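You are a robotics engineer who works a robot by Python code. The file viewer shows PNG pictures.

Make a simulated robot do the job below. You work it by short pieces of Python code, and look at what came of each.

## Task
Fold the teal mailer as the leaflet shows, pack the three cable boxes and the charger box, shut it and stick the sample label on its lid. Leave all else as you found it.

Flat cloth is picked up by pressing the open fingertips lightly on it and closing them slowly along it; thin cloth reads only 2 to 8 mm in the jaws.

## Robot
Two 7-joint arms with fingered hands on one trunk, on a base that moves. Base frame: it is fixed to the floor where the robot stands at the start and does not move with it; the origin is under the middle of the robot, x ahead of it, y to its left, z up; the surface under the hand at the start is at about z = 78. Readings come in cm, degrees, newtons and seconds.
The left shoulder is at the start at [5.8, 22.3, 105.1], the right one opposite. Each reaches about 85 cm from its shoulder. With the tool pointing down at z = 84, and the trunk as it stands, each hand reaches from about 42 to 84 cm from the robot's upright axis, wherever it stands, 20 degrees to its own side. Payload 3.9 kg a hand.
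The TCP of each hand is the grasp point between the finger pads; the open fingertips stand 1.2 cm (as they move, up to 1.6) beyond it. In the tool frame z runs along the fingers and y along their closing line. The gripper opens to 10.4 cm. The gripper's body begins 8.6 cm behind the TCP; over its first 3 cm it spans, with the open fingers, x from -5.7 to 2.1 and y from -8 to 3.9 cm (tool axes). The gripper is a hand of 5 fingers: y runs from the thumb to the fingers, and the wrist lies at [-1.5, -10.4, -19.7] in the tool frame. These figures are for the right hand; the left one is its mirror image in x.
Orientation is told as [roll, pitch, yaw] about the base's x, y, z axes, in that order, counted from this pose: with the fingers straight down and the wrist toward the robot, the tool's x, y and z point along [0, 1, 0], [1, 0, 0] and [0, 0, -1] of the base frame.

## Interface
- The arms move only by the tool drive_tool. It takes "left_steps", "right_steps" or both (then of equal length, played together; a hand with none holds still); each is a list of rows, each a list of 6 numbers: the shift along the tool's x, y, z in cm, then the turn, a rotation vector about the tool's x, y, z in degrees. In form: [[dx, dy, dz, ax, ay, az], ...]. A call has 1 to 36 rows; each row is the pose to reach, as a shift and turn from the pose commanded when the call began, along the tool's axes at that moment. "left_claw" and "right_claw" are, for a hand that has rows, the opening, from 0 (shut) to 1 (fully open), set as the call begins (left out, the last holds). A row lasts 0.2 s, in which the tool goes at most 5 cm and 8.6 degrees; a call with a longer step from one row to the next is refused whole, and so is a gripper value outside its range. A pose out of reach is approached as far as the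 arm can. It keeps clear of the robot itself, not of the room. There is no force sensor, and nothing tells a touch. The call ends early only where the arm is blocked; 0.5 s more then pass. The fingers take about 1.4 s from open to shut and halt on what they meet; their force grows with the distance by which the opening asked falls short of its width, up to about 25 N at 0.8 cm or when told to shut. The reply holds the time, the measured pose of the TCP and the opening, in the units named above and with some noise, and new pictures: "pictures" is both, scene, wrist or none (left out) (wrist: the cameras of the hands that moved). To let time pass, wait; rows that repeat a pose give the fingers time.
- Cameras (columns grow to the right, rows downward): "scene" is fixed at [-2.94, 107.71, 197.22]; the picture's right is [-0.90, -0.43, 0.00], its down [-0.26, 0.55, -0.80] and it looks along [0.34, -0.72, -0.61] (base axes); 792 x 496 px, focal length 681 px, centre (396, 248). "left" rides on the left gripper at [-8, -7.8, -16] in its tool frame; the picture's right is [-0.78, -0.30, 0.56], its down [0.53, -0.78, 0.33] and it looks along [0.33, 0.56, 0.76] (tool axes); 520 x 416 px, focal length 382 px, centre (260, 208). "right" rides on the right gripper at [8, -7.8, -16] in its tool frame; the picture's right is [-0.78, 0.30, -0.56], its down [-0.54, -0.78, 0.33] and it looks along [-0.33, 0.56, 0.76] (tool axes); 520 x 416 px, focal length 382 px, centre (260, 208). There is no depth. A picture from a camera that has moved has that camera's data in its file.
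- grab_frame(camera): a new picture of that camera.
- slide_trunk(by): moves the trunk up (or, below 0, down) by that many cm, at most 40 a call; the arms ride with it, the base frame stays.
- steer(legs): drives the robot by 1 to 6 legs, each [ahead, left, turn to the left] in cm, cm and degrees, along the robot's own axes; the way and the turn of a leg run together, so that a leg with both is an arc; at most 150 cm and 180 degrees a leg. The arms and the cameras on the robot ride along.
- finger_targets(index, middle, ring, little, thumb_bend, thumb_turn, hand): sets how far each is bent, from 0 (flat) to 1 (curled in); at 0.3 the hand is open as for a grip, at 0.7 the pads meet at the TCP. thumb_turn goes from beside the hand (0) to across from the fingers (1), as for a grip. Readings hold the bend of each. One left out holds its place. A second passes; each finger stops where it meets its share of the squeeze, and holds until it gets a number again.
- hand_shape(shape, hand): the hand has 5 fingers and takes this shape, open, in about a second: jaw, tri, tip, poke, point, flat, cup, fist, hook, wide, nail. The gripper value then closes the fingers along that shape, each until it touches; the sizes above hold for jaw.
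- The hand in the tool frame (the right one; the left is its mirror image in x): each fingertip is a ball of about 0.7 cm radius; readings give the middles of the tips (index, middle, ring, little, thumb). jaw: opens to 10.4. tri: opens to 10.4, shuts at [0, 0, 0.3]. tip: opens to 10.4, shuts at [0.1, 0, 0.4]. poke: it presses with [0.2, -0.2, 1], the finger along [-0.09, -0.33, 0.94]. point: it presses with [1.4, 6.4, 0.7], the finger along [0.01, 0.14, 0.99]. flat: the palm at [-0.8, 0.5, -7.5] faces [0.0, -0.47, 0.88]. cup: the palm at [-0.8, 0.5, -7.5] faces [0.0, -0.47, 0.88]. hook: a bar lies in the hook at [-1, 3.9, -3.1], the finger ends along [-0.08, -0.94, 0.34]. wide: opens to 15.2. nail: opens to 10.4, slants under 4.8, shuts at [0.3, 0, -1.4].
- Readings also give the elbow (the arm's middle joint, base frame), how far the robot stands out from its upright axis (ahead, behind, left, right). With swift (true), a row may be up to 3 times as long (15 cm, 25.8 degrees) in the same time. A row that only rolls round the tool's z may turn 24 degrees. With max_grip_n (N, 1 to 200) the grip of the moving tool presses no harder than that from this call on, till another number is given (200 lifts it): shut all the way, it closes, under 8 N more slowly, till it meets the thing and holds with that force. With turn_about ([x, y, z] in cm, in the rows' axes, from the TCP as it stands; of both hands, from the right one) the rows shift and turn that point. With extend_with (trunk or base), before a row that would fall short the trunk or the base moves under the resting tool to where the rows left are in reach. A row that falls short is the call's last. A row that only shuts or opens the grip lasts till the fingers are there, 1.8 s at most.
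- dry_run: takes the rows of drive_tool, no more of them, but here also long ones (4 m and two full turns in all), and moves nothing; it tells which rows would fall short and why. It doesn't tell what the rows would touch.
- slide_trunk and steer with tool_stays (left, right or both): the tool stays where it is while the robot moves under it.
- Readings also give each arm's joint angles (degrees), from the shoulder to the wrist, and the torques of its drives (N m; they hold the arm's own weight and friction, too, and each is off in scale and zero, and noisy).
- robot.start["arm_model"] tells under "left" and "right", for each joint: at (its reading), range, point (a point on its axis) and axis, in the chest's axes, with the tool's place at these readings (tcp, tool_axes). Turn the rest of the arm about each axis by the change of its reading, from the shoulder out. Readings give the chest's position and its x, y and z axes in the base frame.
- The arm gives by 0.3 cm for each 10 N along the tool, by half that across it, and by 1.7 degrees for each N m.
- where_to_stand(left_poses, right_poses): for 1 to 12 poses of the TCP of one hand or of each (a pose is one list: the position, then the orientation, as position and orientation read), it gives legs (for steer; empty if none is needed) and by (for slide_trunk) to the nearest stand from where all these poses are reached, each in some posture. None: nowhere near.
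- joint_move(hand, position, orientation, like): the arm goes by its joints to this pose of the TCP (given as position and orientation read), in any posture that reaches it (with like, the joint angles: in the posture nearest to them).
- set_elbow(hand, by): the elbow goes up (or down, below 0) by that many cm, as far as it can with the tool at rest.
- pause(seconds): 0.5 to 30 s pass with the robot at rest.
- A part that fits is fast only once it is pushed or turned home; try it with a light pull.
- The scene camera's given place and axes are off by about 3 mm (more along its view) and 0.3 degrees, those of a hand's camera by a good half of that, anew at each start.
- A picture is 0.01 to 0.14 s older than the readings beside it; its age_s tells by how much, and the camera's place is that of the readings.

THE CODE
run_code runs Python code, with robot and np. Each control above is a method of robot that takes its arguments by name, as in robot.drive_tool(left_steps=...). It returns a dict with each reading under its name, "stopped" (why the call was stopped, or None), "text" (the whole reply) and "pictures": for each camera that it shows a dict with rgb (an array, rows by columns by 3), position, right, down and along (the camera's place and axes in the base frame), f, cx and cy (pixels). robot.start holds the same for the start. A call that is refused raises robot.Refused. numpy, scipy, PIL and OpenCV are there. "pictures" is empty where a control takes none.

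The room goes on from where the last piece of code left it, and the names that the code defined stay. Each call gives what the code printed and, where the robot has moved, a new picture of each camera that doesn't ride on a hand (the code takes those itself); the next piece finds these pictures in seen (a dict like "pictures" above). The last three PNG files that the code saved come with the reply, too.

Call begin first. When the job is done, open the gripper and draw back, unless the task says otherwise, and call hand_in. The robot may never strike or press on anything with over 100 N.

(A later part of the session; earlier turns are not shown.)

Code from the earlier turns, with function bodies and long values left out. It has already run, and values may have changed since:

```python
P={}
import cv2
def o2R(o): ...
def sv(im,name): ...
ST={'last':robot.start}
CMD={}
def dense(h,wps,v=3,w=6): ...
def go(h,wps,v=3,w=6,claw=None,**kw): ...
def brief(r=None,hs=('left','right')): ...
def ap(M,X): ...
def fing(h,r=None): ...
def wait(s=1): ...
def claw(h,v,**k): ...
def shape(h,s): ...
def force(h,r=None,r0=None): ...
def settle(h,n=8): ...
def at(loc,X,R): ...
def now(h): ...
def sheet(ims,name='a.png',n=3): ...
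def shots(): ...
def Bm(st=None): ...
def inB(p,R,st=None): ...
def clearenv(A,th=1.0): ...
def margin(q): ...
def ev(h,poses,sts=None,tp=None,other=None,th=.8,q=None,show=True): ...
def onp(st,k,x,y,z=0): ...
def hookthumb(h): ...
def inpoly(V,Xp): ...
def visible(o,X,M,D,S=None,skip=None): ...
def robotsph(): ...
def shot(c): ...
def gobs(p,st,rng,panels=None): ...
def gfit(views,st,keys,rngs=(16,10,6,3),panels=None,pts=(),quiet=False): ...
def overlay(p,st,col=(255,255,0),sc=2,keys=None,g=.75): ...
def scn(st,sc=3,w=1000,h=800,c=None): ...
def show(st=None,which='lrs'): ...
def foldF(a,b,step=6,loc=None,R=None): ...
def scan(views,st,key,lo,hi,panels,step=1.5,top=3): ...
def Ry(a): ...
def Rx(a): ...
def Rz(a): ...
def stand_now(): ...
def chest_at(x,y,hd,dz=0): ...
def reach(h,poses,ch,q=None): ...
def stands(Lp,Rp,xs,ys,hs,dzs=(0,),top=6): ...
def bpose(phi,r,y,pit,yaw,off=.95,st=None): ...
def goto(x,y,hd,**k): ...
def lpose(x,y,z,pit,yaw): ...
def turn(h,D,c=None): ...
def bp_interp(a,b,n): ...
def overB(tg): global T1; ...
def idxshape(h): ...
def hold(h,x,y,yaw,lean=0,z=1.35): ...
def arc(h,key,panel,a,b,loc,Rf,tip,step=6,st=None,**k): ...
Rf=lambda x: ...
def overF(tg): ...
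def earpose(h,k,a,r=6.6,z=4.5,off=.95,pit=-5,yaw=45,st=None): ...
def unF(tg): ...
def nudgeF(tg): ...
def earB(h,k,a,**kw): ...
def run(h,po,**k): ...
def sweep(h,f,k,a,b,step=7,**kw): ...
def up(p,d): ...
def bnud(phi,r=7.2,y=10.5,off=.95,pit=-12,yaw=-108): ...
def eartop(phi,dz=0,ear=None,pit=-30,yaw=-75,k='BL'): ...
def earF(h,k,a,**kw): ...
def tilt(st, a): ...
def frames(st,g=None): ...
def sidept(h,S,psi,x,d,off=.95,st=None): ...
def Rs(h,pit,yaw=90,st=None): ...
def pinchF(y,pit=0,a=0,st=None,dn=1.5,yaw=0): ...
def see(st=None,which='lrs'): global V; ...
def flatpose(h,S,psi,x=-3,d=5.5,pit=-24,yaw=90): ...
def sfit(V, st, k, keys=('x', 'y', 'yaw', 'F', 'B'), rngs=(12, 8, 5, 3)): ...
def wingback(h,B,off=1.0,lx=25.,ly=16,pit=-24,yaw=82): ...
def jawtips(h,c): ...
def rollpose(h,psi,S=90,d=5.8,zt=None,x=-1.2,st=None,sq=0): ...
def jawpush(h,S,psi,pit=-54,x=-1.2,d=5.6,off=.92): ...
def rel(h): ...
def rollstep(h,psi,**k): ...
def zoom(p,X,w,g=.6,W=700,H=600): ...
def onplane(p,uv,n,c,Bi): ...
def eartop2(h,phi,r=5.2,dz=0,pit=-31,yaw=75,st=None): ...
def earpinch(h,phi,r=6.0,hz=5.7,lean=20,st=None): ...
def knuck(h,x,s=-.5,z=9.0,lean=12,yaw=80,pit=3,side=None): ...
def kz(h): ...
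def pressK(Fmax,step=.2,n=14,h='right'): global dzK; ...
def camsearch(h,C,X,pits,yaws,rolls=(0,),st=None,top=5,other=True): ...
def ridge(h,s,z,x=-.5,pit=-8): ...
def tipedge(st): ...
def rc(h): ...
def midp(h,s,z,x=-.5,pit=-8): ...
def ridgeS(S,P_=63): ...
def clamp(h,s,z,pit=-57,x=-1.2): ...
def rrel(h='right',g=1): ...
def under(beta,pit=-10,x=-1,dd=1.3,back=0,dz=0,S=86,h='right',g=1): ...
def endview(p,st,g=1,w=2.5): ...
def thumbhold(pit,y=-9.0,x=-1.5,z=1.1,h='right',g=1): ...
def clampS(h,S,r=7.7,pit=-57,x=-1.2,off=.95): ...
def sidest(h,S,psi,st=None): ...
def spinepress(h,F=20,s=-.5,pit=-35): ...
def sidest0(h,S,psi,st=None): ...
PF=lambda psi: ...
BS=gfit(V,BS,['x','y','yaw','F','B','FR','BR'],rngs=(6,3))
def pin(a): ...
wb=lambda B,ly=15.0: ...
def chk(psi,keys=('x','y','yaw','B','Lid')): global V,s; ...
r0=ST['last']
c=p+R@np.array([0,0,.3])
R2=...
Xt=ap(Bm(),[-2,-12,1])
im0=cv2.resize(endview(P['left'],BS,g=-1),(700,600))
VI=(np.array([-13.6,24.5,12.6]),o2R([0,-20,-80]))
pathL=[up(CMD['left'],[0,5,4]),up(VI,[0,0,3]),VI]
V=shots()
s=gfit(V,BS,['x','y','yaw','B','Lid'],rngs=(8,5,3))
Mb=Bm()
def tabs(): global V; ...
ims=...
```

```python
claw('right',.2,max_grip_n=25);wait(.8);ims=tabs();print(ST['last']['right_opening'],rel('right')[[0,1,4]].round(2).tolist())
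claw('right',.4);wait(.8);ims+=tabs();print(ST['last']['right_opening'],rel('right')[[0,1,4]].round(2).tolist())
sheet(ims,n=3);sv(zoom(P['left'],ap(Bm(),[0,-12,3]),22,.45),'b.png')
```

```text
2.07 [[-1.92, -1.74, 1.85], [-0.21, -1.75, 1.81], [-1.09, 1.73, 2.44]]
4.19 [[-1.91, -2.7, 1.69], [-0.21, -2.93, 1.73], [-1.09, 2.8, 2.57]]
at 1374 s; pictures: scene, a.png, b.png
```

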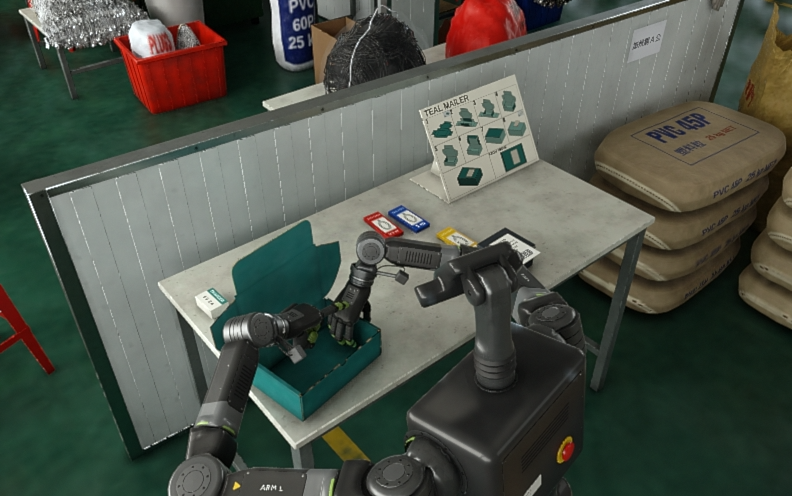

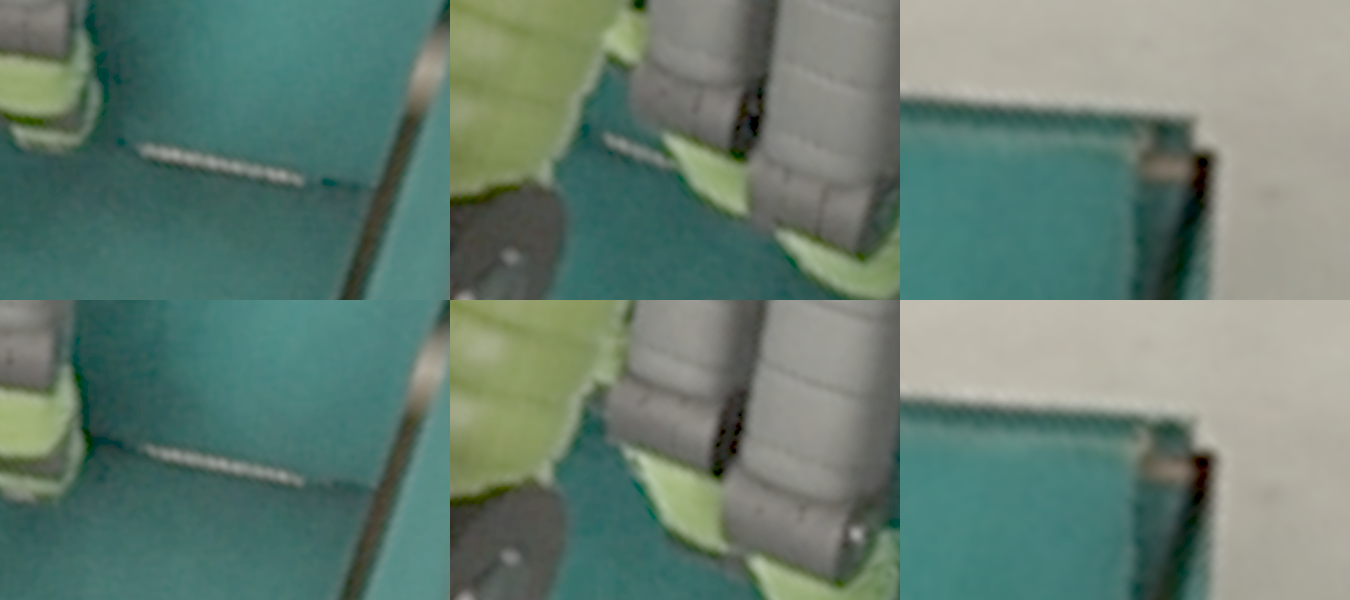

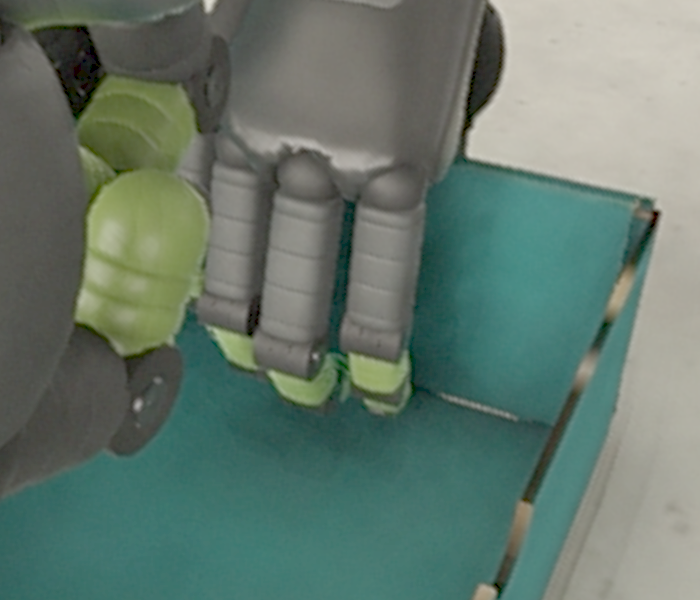

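```python
go('left',[up(CMD['left'],[0,2,1])],v=2)
go('right',[up(CMD['right'],10)],v=1.5)
claw('right',.22);settle('right',3)
V=shots();s=gfit(V,BS,['x','y','yaw','B','Lid'],rngs=(8,5,3));BS.update(s)
ims=tabs()
C=clamp('right',-.5,9.4,-35);ev('right',[up(C,[0,-3,3]),up(C,1.2),C],BS,other=now('left'))
spinepress('right')
ims+=tabs();sheet(ims,n=3);sv(zoom(P['left'],ap(Bm(),[0,-12,3]),22,.45),'b.png')
```

```text
[90, 99, 305] med 0.56 {'x': -9.99, 'y': 22.9, 'yaw': 7.75, 'B': 84.42, 'Lid': 2.69}
  0 [ 60  45 -32  74 126 -87 -71] e=0.0 |   (10.6, 'index', 'indextip')
  1 [ 57  40 -28  76 120 -86 -70] e=0.0 |   (8.4, 'index', 'indextip')
  2 [ 55  38 -25  75 117 -87 -70] e=0.0 | SR/ringtip:0.6+ SR/middletip:0.4+ SR/indextip:0.3+ PR/ringtip:0.6- PR/middletip:0.2- PR/indextip:0.2- IR/ringtip:0.6+ IR/middletip:0.2+ IR/indextip:0.2+  (9.0, 'index', 'indextip')
-0.20 [-1.78 -0.45  9.71] [-0.09 -0.52  9.79] [-0.36 -0.71  0.27]
0.05 [-1.8  -0.37  9.42] [-0.11 -0.43  9.5 ] [-0.02 -0.07  0.  ]
0.30 [-1.7  -0.42  9.23] [-0.17 -0.47  9.33] [-0.35 -0.53  2.36]
0.55 [-1.81 -0.62  9.33] [-0.1  -0.58  9.43] [ 0.33 -0.34  5.28]
0.80 [-1.69 -0.46  9.13] [-0.09 -0.53  9.35] [ 0.58 -0.62  8.37]
1.05 [-1.8  -0.53  9.35] [-0.1  -0.63  9.46] [ 1.24  0.5  12.69]
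1.30 [-1.83 -0.5   9.33] [-0.13 -0.61  9.44] [ 0.21  0.32 16.9 ]
1.55 [-1.86 -0.55  9.31] [ 0.02 -0.63  9.38] [-0.58 -0.56 20.57]
at 1389 s; pictures: scene, a.png, b.png
```

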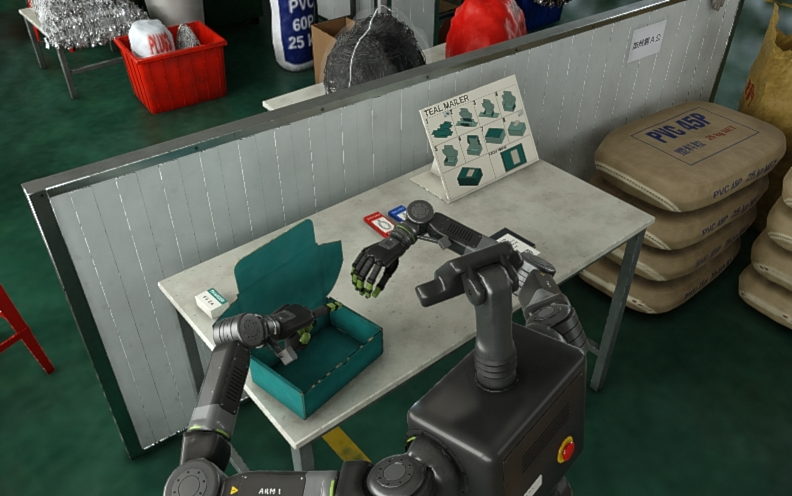

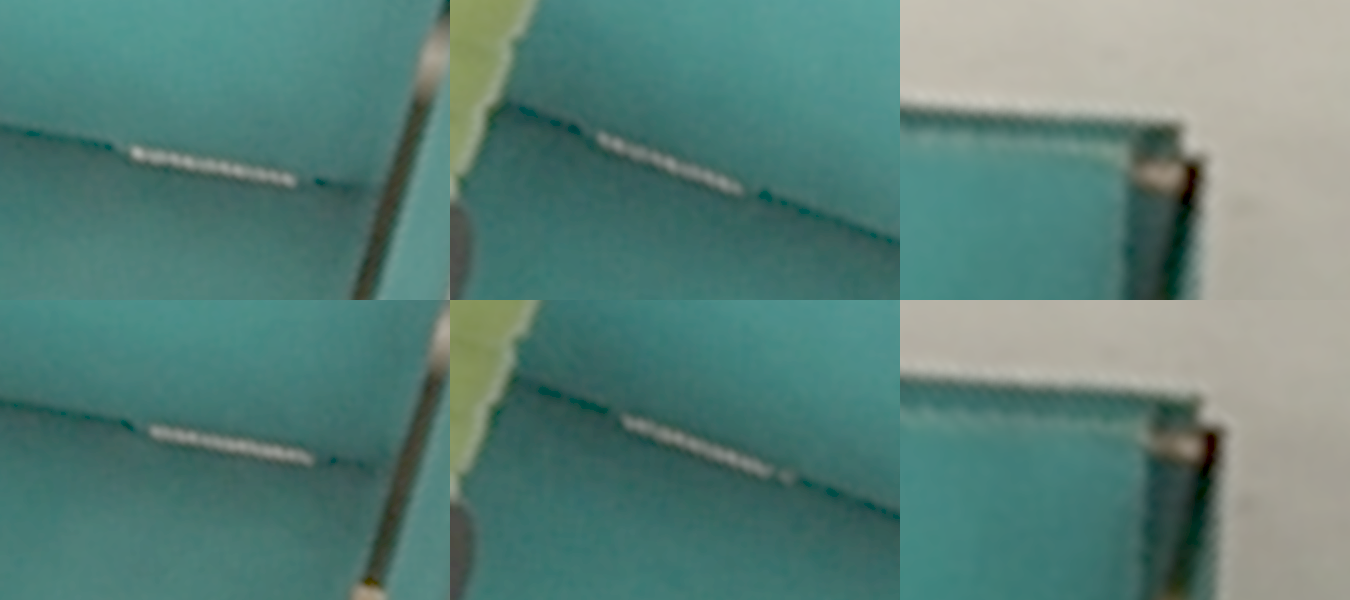

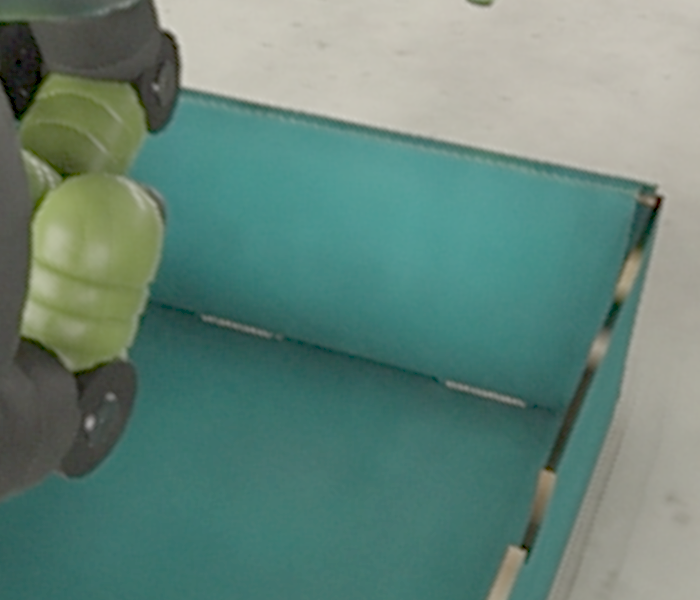

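```python
V=shots();s=gfit(V,BS,['x','y','yaw','B','Lid'],rngs=(8,5,3));BS.update(s)
imL=zoom(P['right'],ap(Bm(),[0,12,3]),22,.45)
C=clamp('right',-.6,9.4,-35)
go('right',[up(C,[0,-1,2.5]),up(C,1.2)],v=2,w=8);r0=go('right',[up(C,.5)],v=.4)
ims=tabs()
for dz in (.5,1.1,1.6,1.9):
    go('right',[up(C,-dz)],v=.3);f=force('right',None,r0);print(dz,rel('right')[:3].round(2).tolist(),f);ims+=tabs()
    if f[2]>24: break
sheet(ims,n=3);sv(imL,'b.png')
```

```text
[98, 195, 315] med 0.62 {'x': -10.01, 'y': 22.29, 'yaw': 7.28, 'B': 83.65, 'Lid': 3.73}
0.5 [[-1.89, -0.74, 9.36], [-0.28, -0.72, 9.27], [1.45, -0.42, 9.62]] [ 1.34 -0.18  3.73]
1.1 [[-2.02, -0.59, 9.08], [-0.32, -0.65, 9.15], [1.4, -0.28, 9.37]] [ 0.82  0.05 12.7 ]
1.6 [[-1.95, -0.57, 9.05], [-0.26, -0.63, 9.13], [1.38, -0.3, 9.42]] [-0.62 -0.74 20.09]
1.9 [[-1.79, -0.62, 8.98], [-0.1, -0.68, 9.06], [1.55, -0.35, 9.36]] [-0.94  0.68 23.81]
at 1395 s; pictures: scene, a.png, b.png
```

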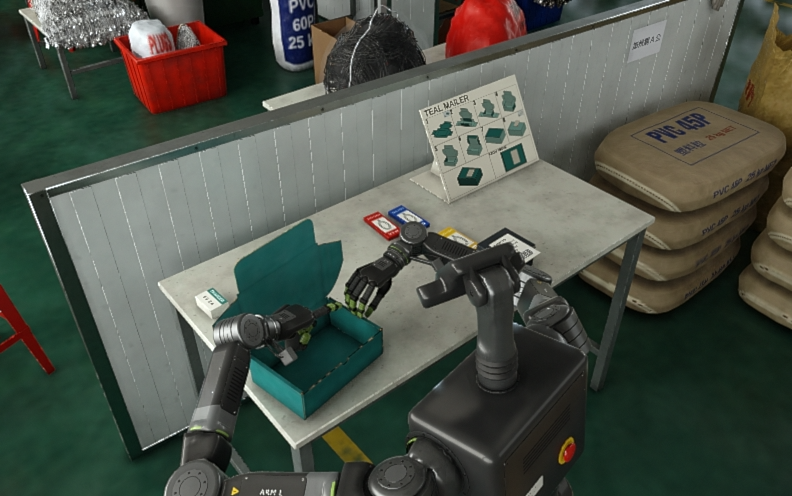

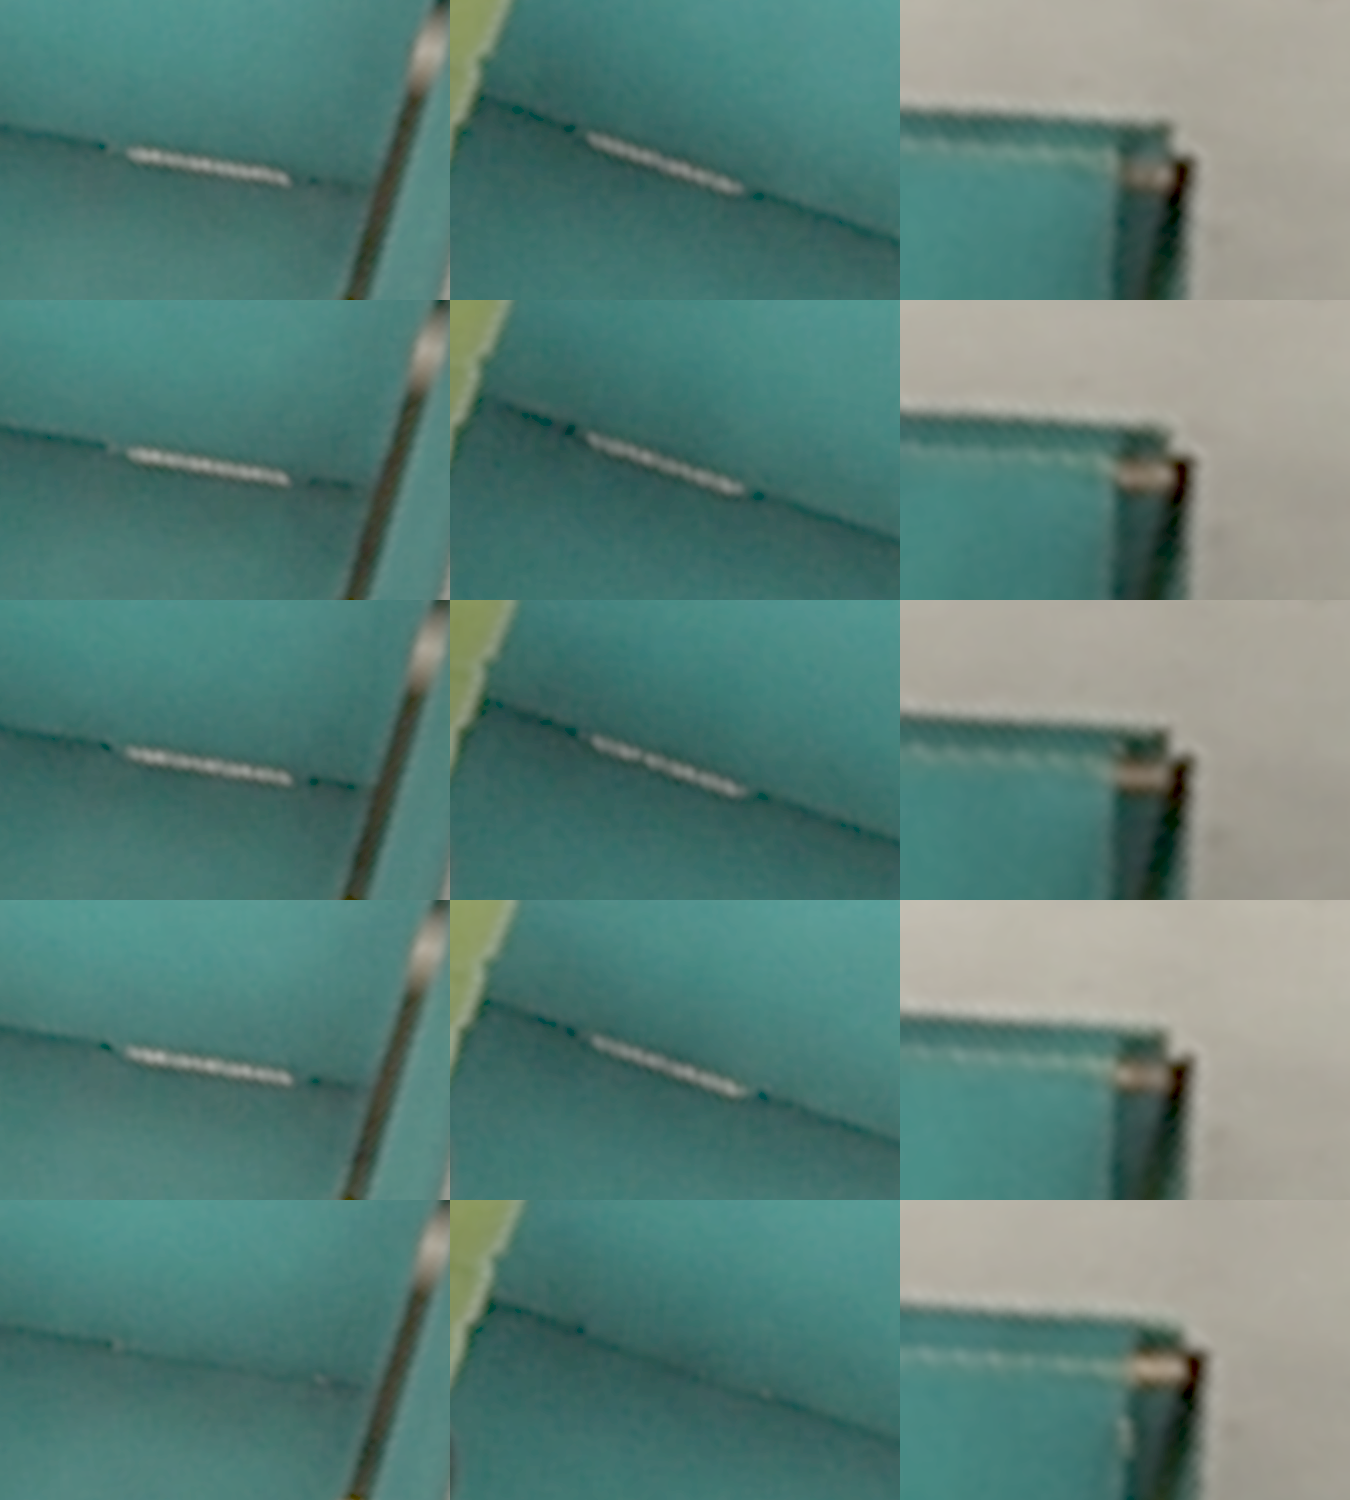

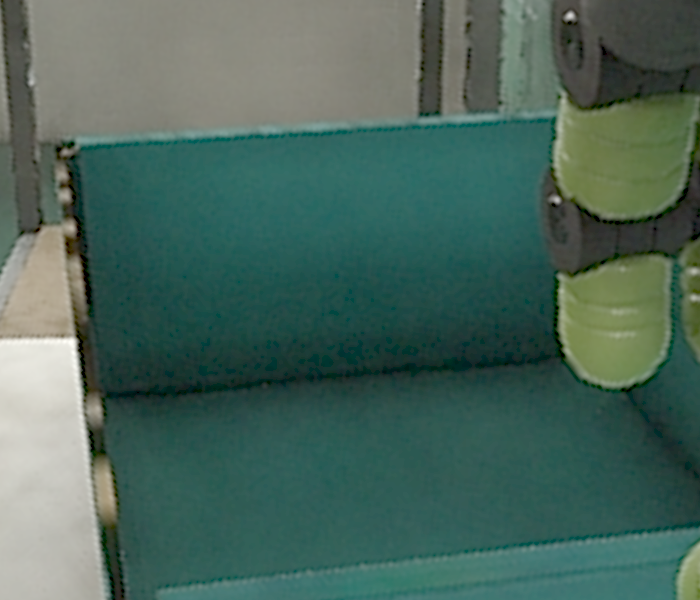

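```python
go('right',[up(C,-2.05)],v=.3);print(force('right',None,r0))
go('right',[up(C,.6)],v=.5);go('right',[up(C,[0,-3,4])],v=2);wait(1.5)
V=shots();s=gfit(V,BS,['x','y','yaw','B','Lid','F','WL','WR','T'],rngs=(8,5,3));BS.update(s)
ims=tabs();sheet(ims,n=3);sheet([zoom(P['left'],ap(Bm(),[0,-12,3]),22,.45),zoom(P['right'],ap(Bm(),[0,12,3]),22,.45)],'b.png',2);show(BS,'s')
```

```text
[-0.29  0.5  25.97]
[83, 181, 316] med 0.56 {'x': -9.72, 'y': 21.38, 'yaw': 6.61, 'B': 83.8, 'Lid': 3.07, 'F': 89.64, 'WL': 13.71, 'WR': -0.11, 'T': 2.09}
at 1400 s; pictures: scene, a.png, b.png, s.png
```

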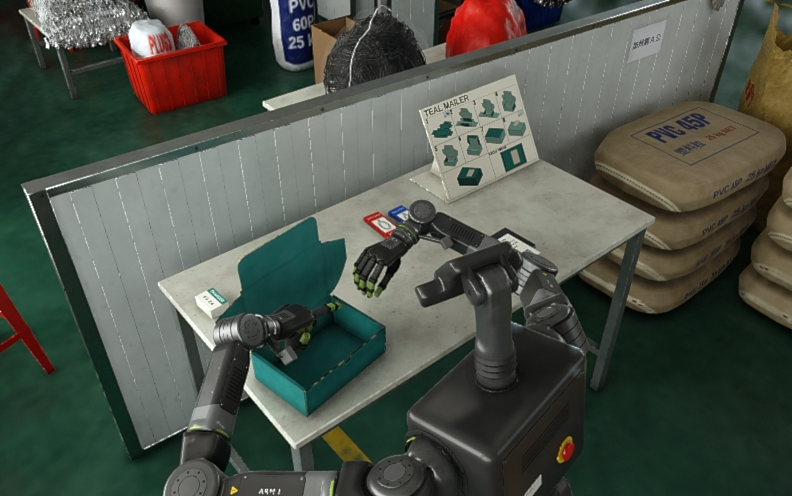

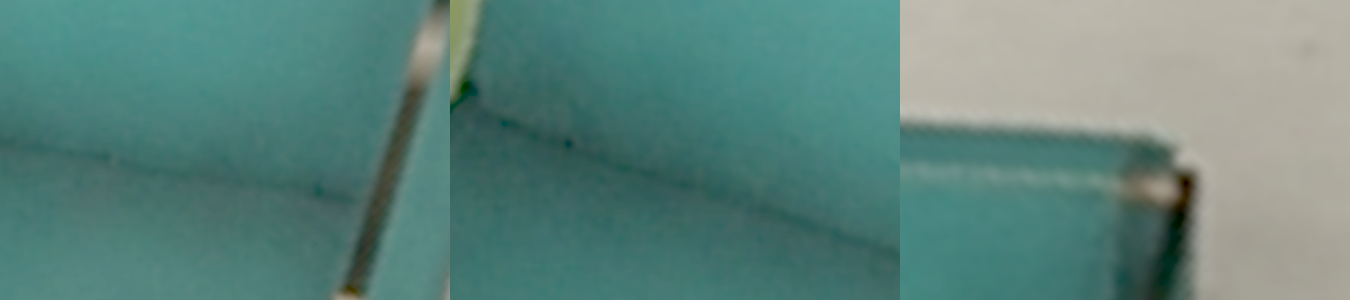

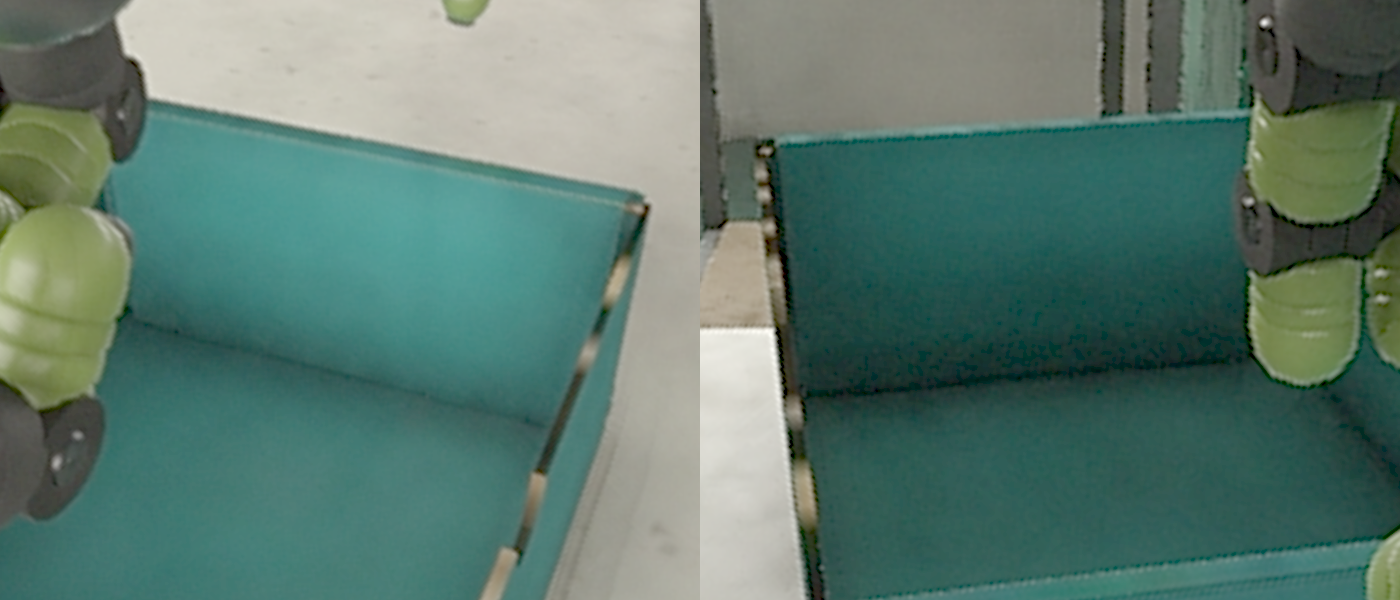

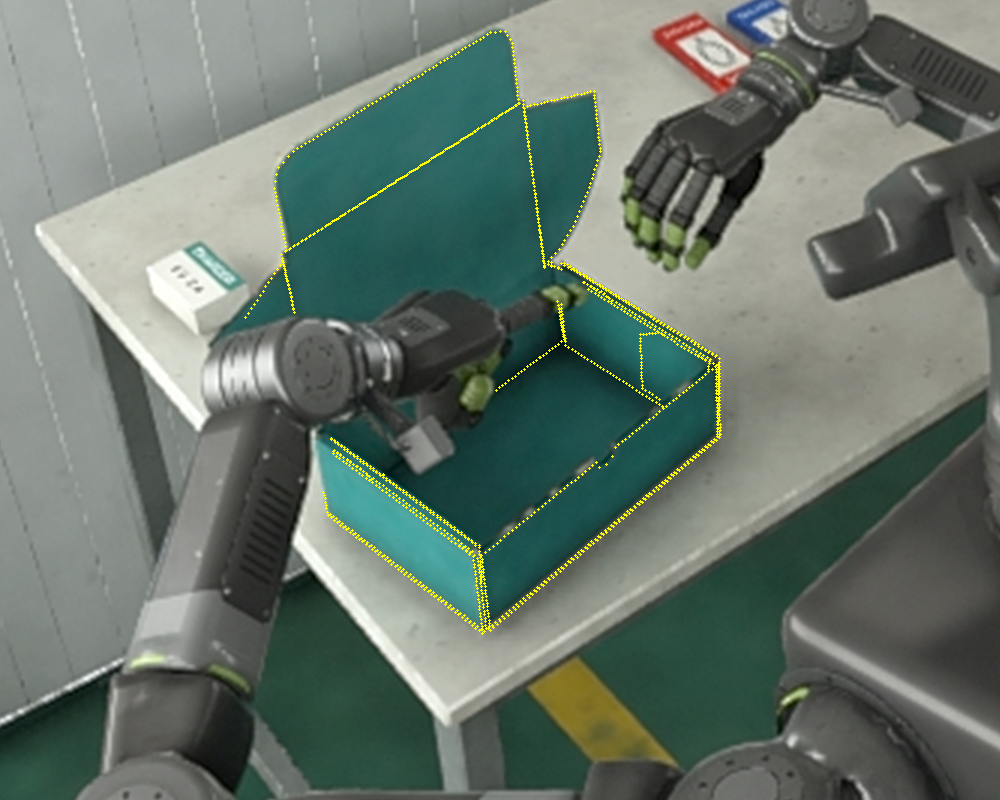

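```python
BS.update(WL=3,T=0,WR=0)
RH=(np.array([-12.,-20,20]),o2R([0,-10,70]))
ev('right',dense('right',[up(CMD['right'],[0,-4,5]),RH],v=6,w=15),BS)
go('right',[up(CMD['right'],[0,-4,5]),RH],v=3)
go('left',[(np.array([-19.,25,17]),o2R([0,0,0]))],v=2.5,w=8)
shape('left','tri');claw('left',.35,max_grip_n=200);settle('left');fing('left')
V=shots();s=gfit(V,BS,['x','y','yaw','B','Lid','F','WL'],rngs=(8,5,3));BS.update(s);show(BS,'lr')
B3=dict(BS,x=-2,y=2,yaw=0)
def slidepath(A,Bt,n=8,y=2.7):
    return [pinchF(y,st=dict(A,**{k:A[k]+f*(Bt[k]-A[k]) for k in ['x','y','yaw']})) for f in np.linspace(0,1,n+1)[1:]]
ev('left',[pinchF(2.7)]+slidepath(BS,B3),None,other=now('right'))
```

```text
0 [ 63  48 -31  74 128 -90 -69] e=0.0 |   
  1 [ 64  47 -25  72 126 -95 -66] e=0.0 |   
  2 [ 63  54 -22  75 123 -96 -62] e=0.0 |   
  3 [ 63  61 -22  76 121 -96 -59] e=0.0 |   
  4 [ 65  67 -24  75 118 -97 -58] e=0.0 |   
  5 [ 68  73 -27  73 115 -97 -58] e=0.0 |   
left tri op 3.75 bend [0.56, 0.56, 0.95, 0.96, 0.55, 1.0] tips [[-0.76, 2.53, 0.37], [0.84, 2.49, 0.44], [2.43, -0.67, -5.53], [3.61, -0.78, -6.21], [-0.01, -2.74, 0.32]]
[103, 185, 248] med 0.45 {'x': -9.71, 'y': 21.3, 'yaw': 6.78, 'B': 87.34, 'Lid': -1.36, 'F': 89.57, 'WL': -0.45}
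  0 [ 99  15 -92 115  52 -95  99] e=0.0 |   (30.7, 'cam', 'index')
  1 [ 99  11 -92 110  53 -94  98] e=0.0 |   (28.3, 'cam', 'index')
  2 [ 99   7 -92 105  53 -93  97] e=0.0 |   (26.0, 'cam', 'index')
  3 [ 98   3 -92 100  52 -92  95] e=0.0 |   (23.7, 'cam', 'index')
  4 [ 98  -1 -91  95  52 -91  92] e=0.0 |   (21.4, 'cam', 'index')
  5 [ 97  -4 -90  89  51 -90  90] e=0.0 |   (19.0, 'cam', 'index')
  6 [ 96  -8 -89  83  50 -88  87] e=0.0 |   (16.7, 'cam', 'index')
  7 [ 95 -13 -88  76  49 -87  83] e=0.0 |   (14.4, 'cam', 'index')
  8 [ 94 -17 -87  68  48 -85  80] e=0.0 |   (12.1, 'cam', 'index')
at 1409 s; pictures: scene, l.png, r.png
```

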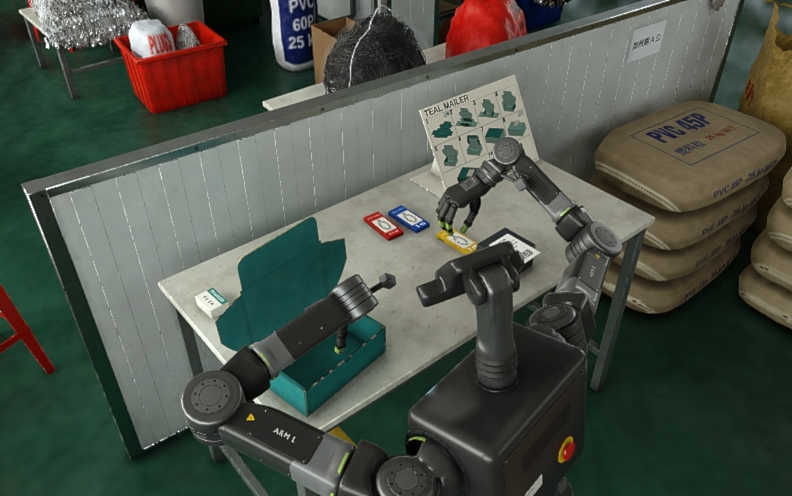

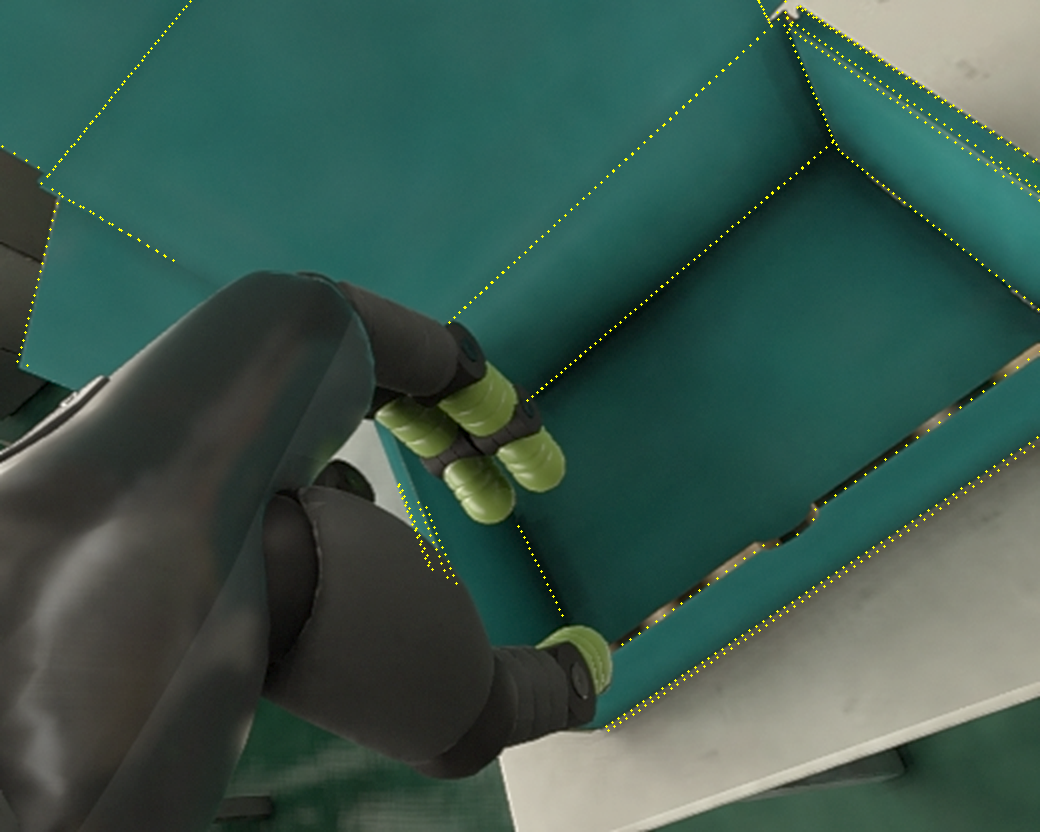

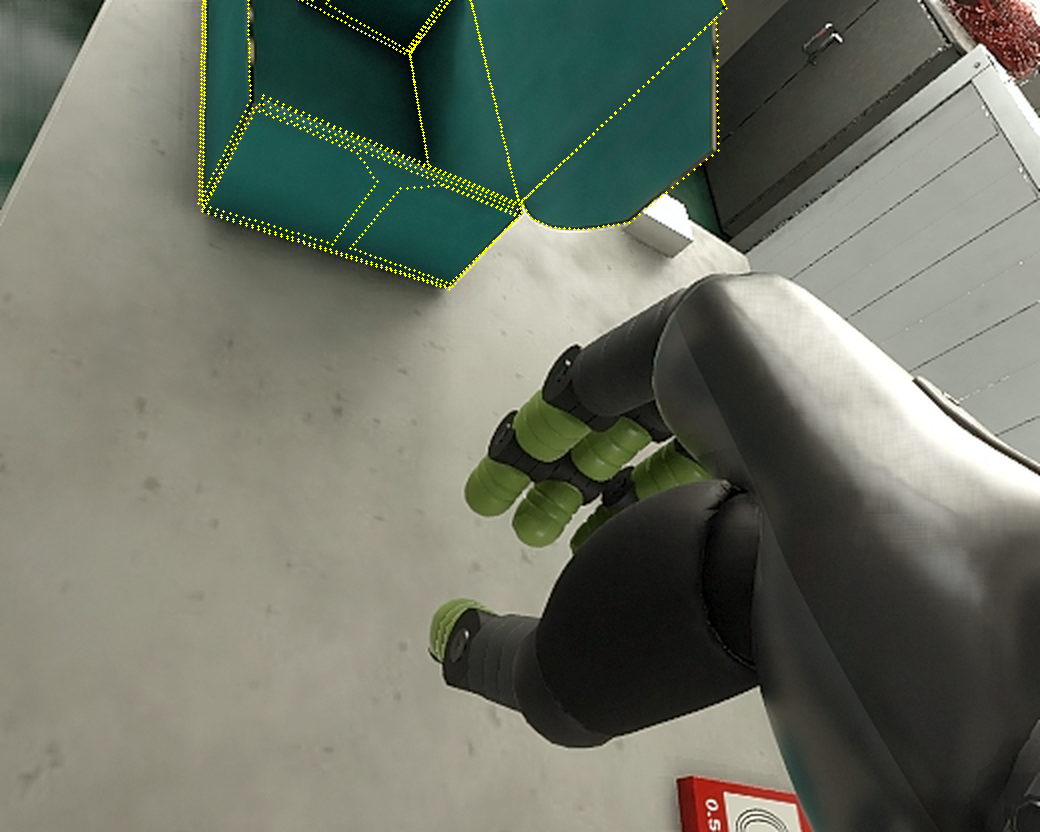

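```python
go('left',[up(pinchF(2.7),2.5),pinchF(2.7)],v=1.5)
claw('left',0,max_grip_n=16);settle('left',3)
pth=slidepath(BS,B3)
pth=[(p,Rz(-6*min(1,(i+1)/2))@R) for i,(p,R) in enumerate(pth)]
go('left',pth,v=1.0,w=2)
V=shots();s=dict(BS,x=-2,y=2,yaw=0);s=gfit(V,s,['x','y','yaw'],rngs=(24,16,10,6));BS=gfit(V,s,['x','y','yaw','F','B','Lid'],rngs=(6,3));show(BS,'ls');brief()
```

```text
[108, 227, 248] med 0.66 {'x': -2.27, 'y': 1.79, 'yaw': -0.82}
[106, 221, 248] med 0.54 {'x': -2.26, 'y': 1.79, 'yaw': -0.81, 'F': 89.3, 'B': 87.48, 'Lid': -1.73}
t=1420.4 
 l p=[-10.64   4.71   6.97] o=[ 0.1 -0.1 -5.8] op=0.00 err=[ 0.06  0.01 -0.16] aerr=0.2 j=[ 97 -15 -90  71  52 -80  77] el=[-29  37  27]
 r p=[-12.15 -20.14  20.06] o=[  0. -10.  70.] op=1.96 err=[-0.15 -0.14  0.06] aerr=0.0 j=[ 76  76 -41  75 120 -93 -59] el=[-44 -31  26]
at 1420 s; pictures: scene, l.png, s.png
```

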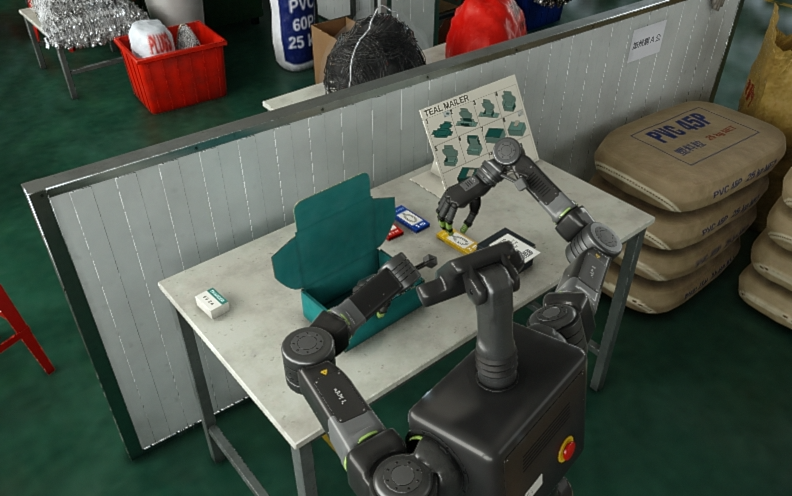

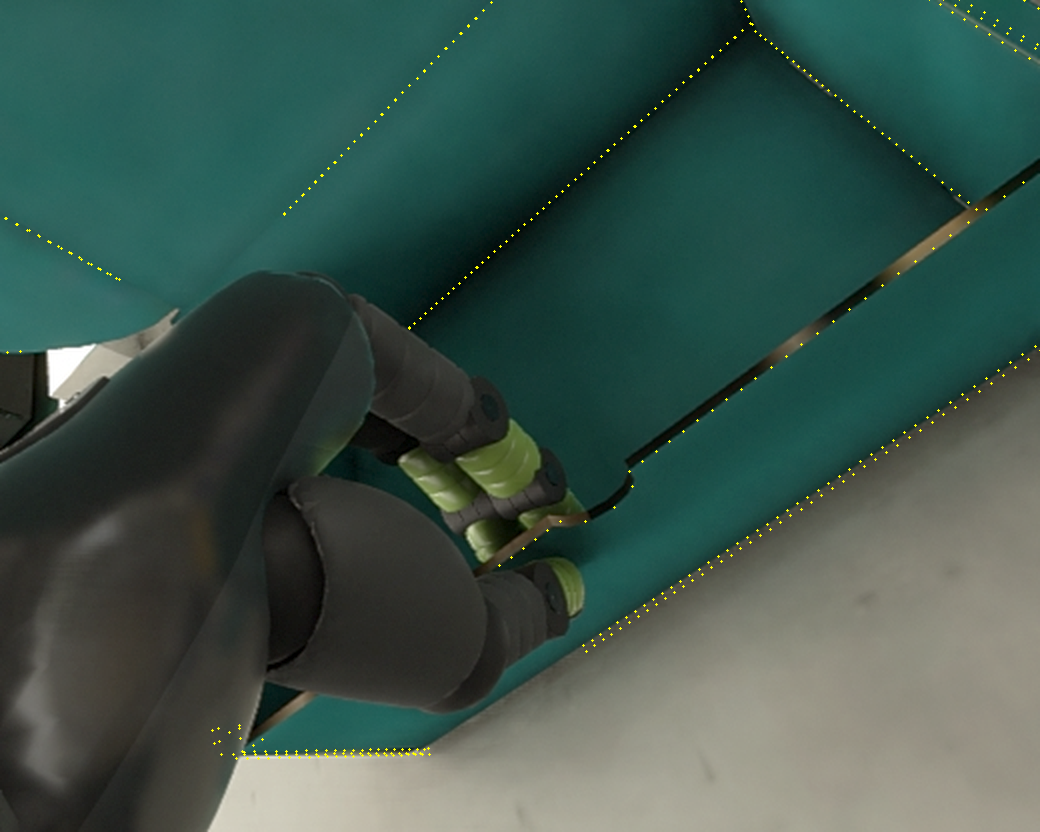

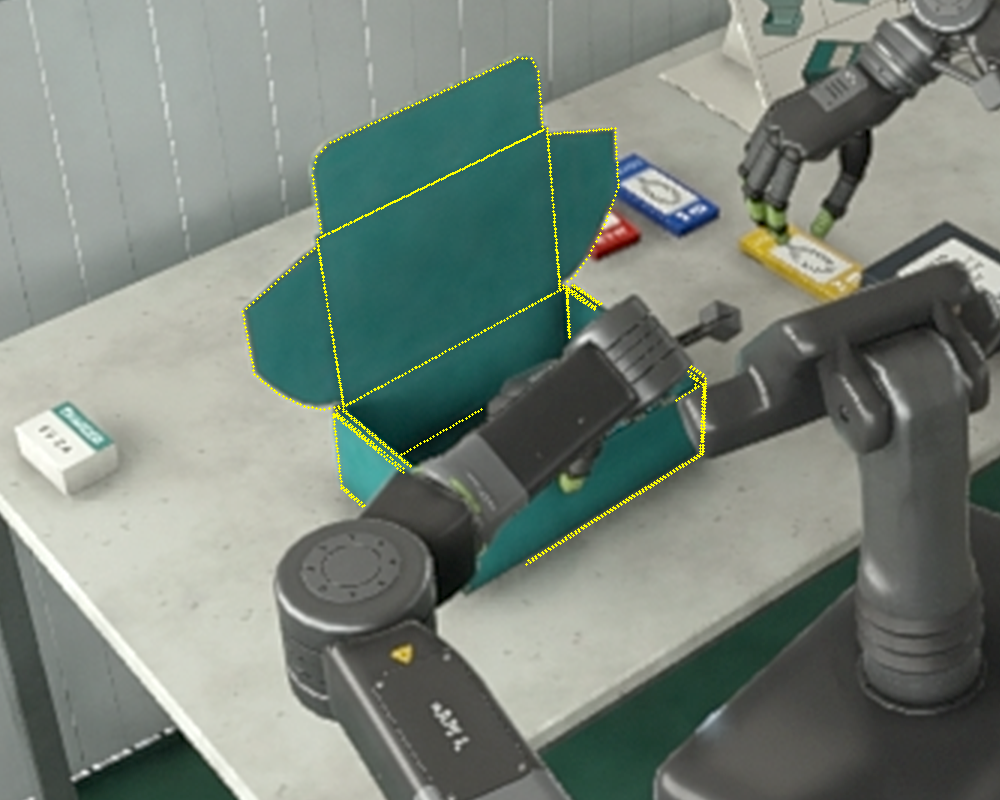

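```python
imA=zoom(P['left'],ap(Bm(),[1,-12,.5]),14,.45)
claw('left',.35);settle('left',3)
go('left',[up(CMD['left'],4),up(CMD['left'],[-1,2,9])],v=1.5)
V=shots();BS=gfit(V,BS,['x','y','yaw','F','B','Lid'],rngs=(6,3))
sheet([imA,zoom(P['left'],ap(Bm(),[1,-12,.5]),14,.45),zoom(P['left'],ap(Bm(),[-7,-12,8]),7,.45),zoom(P['right'],ap(Bm(),[0,12,3]),20,.45)],n=2)
print(stand_now(), {k:v for k,v in ST['last'].items() if 'stand' in k or 'axis' in k})
```

```text
[95, 266, 253] med 0.59 {'x': -2.28, 'y': 1.7, 'yaw': -1.12, 'F': 90.06, 'B': 88.77, 'Lid': -3.45}
[-63.83  20.51   6.3 ] {'stands out': [56.6, 42.1, 28.4, 64.8]}
at 1425 s; pictures: scene, a.png
```

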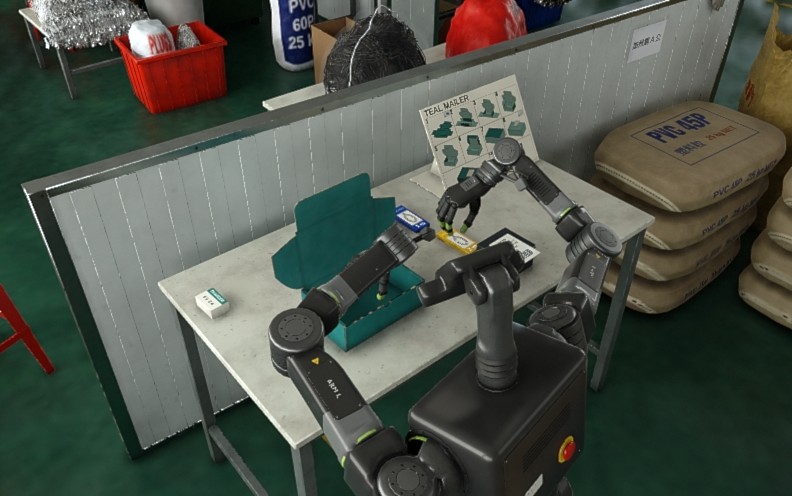

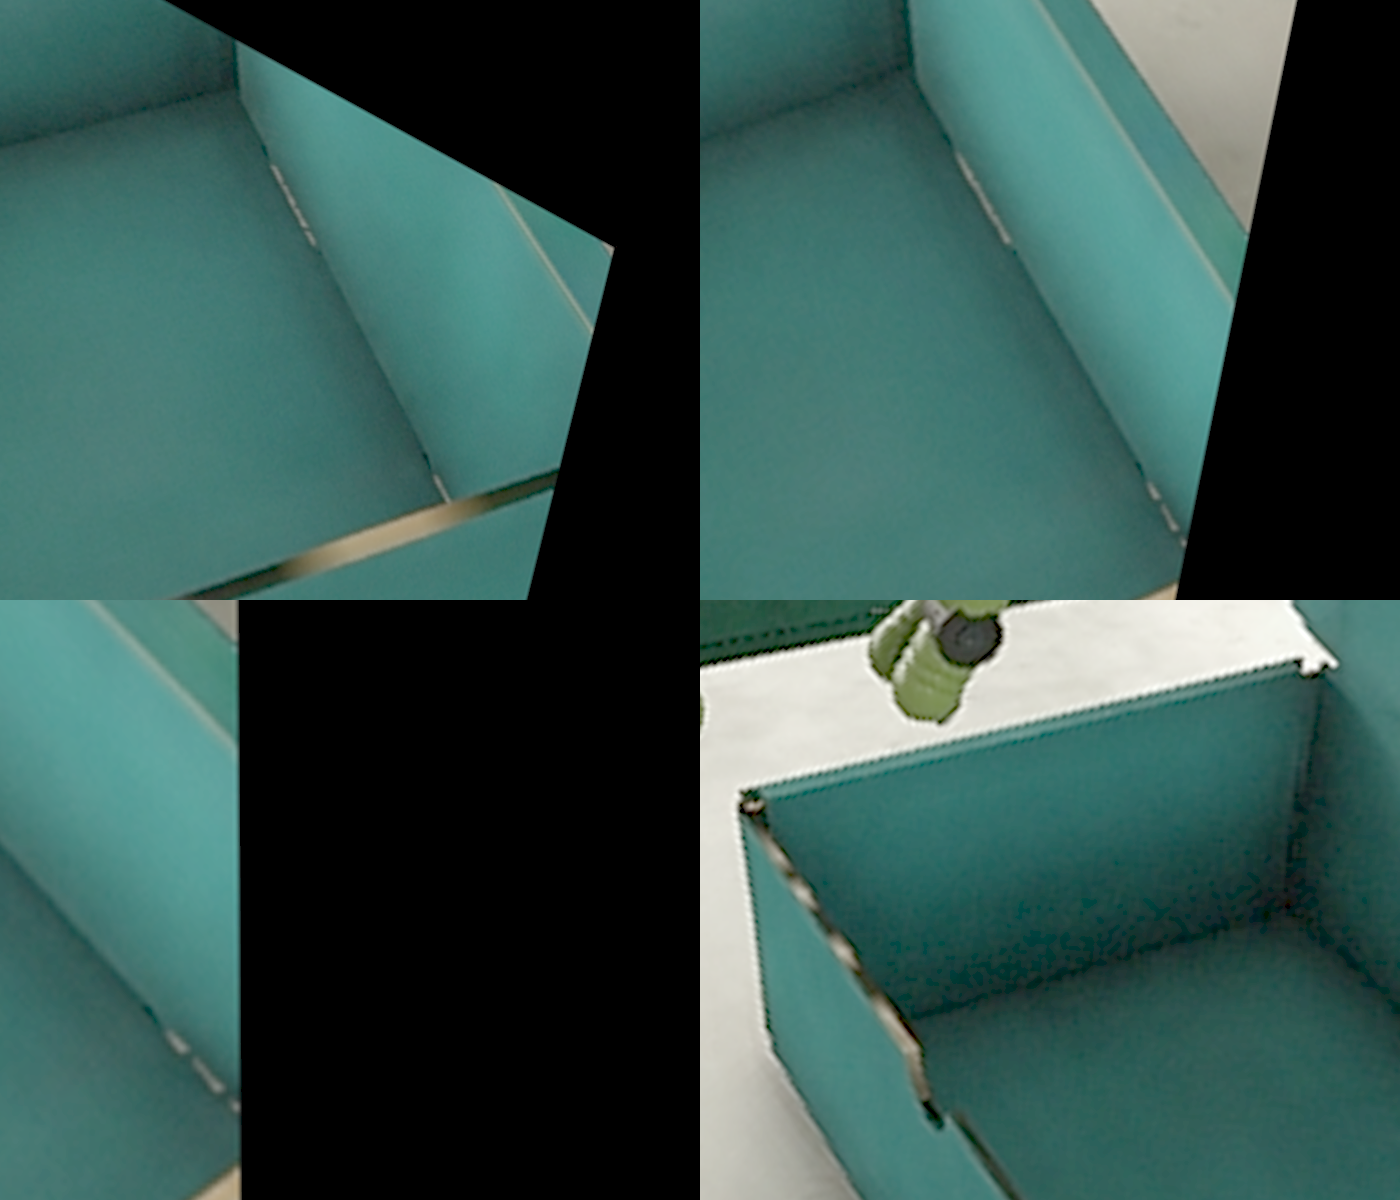

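```python
B_old=dict(BS,x=-9.72,y=21.38,yaw=6.61)
def rebox(po,A,Bt):
    M=Bm(Bt)@np.linalg.inv(Bm(A));return (ap(M,po[0]),M[:3,:3]@po[1])
VI2=rebox(up(VI,[0,2,1]),B_old,BS);VI2=(VI2[0]+[0,0,1],Rz(10)@VI2[1])
pathL=[up(VI2,[-3,0,3]),VI2]
ev('left',dense('left',pathL,v=4,w=15),BS,other=now('right'))
go('left',pathL,v=2.5,w=7)
V=shots();BS=gfit(V,BS,['x','y','yaw','F','B','Lid'],rngs=(6,3))
ims=tabs();wait(10);ims+=tabs();sheet(ims,n=3)
```

```text
0 [105  -5 -83  81  60 -76  64] e=0.0 |   (20.0, 'cam', 'palm')
  1 [100   0 -79  84  60 -67  48] e=0.0 |   (20.4, 'index', 'index')
  2 [ 96   3 -75  83  66 -59  28] e=0.0 |   (20.1, 'index', 'index')
  3 [ 91   4 -69  78  78 -55   2] e=0.0 |   (20.0, 'index', 'index')
  4 [ 87   1 -62  70  91 -58 -25] e=0.0 |   (20.2, 'index', 'index')
  5 [ 86  -1 -60  65  90 -59 -30] e=0.0 |   (20.6, 'index', 'index')
  6 [ 85  -3 -58  60  90 -60 -34] e=0.0 |   (21.3, 'index', 'index')
[119, 255, 339] med 0.55 {'x': -2.17, 'y': 1.75, 'yaw': -0.87, 'F': 89.35, 'B': 87.46, 'Lid': -1.56}
at 1438 s; pictures: scene, a.png
```

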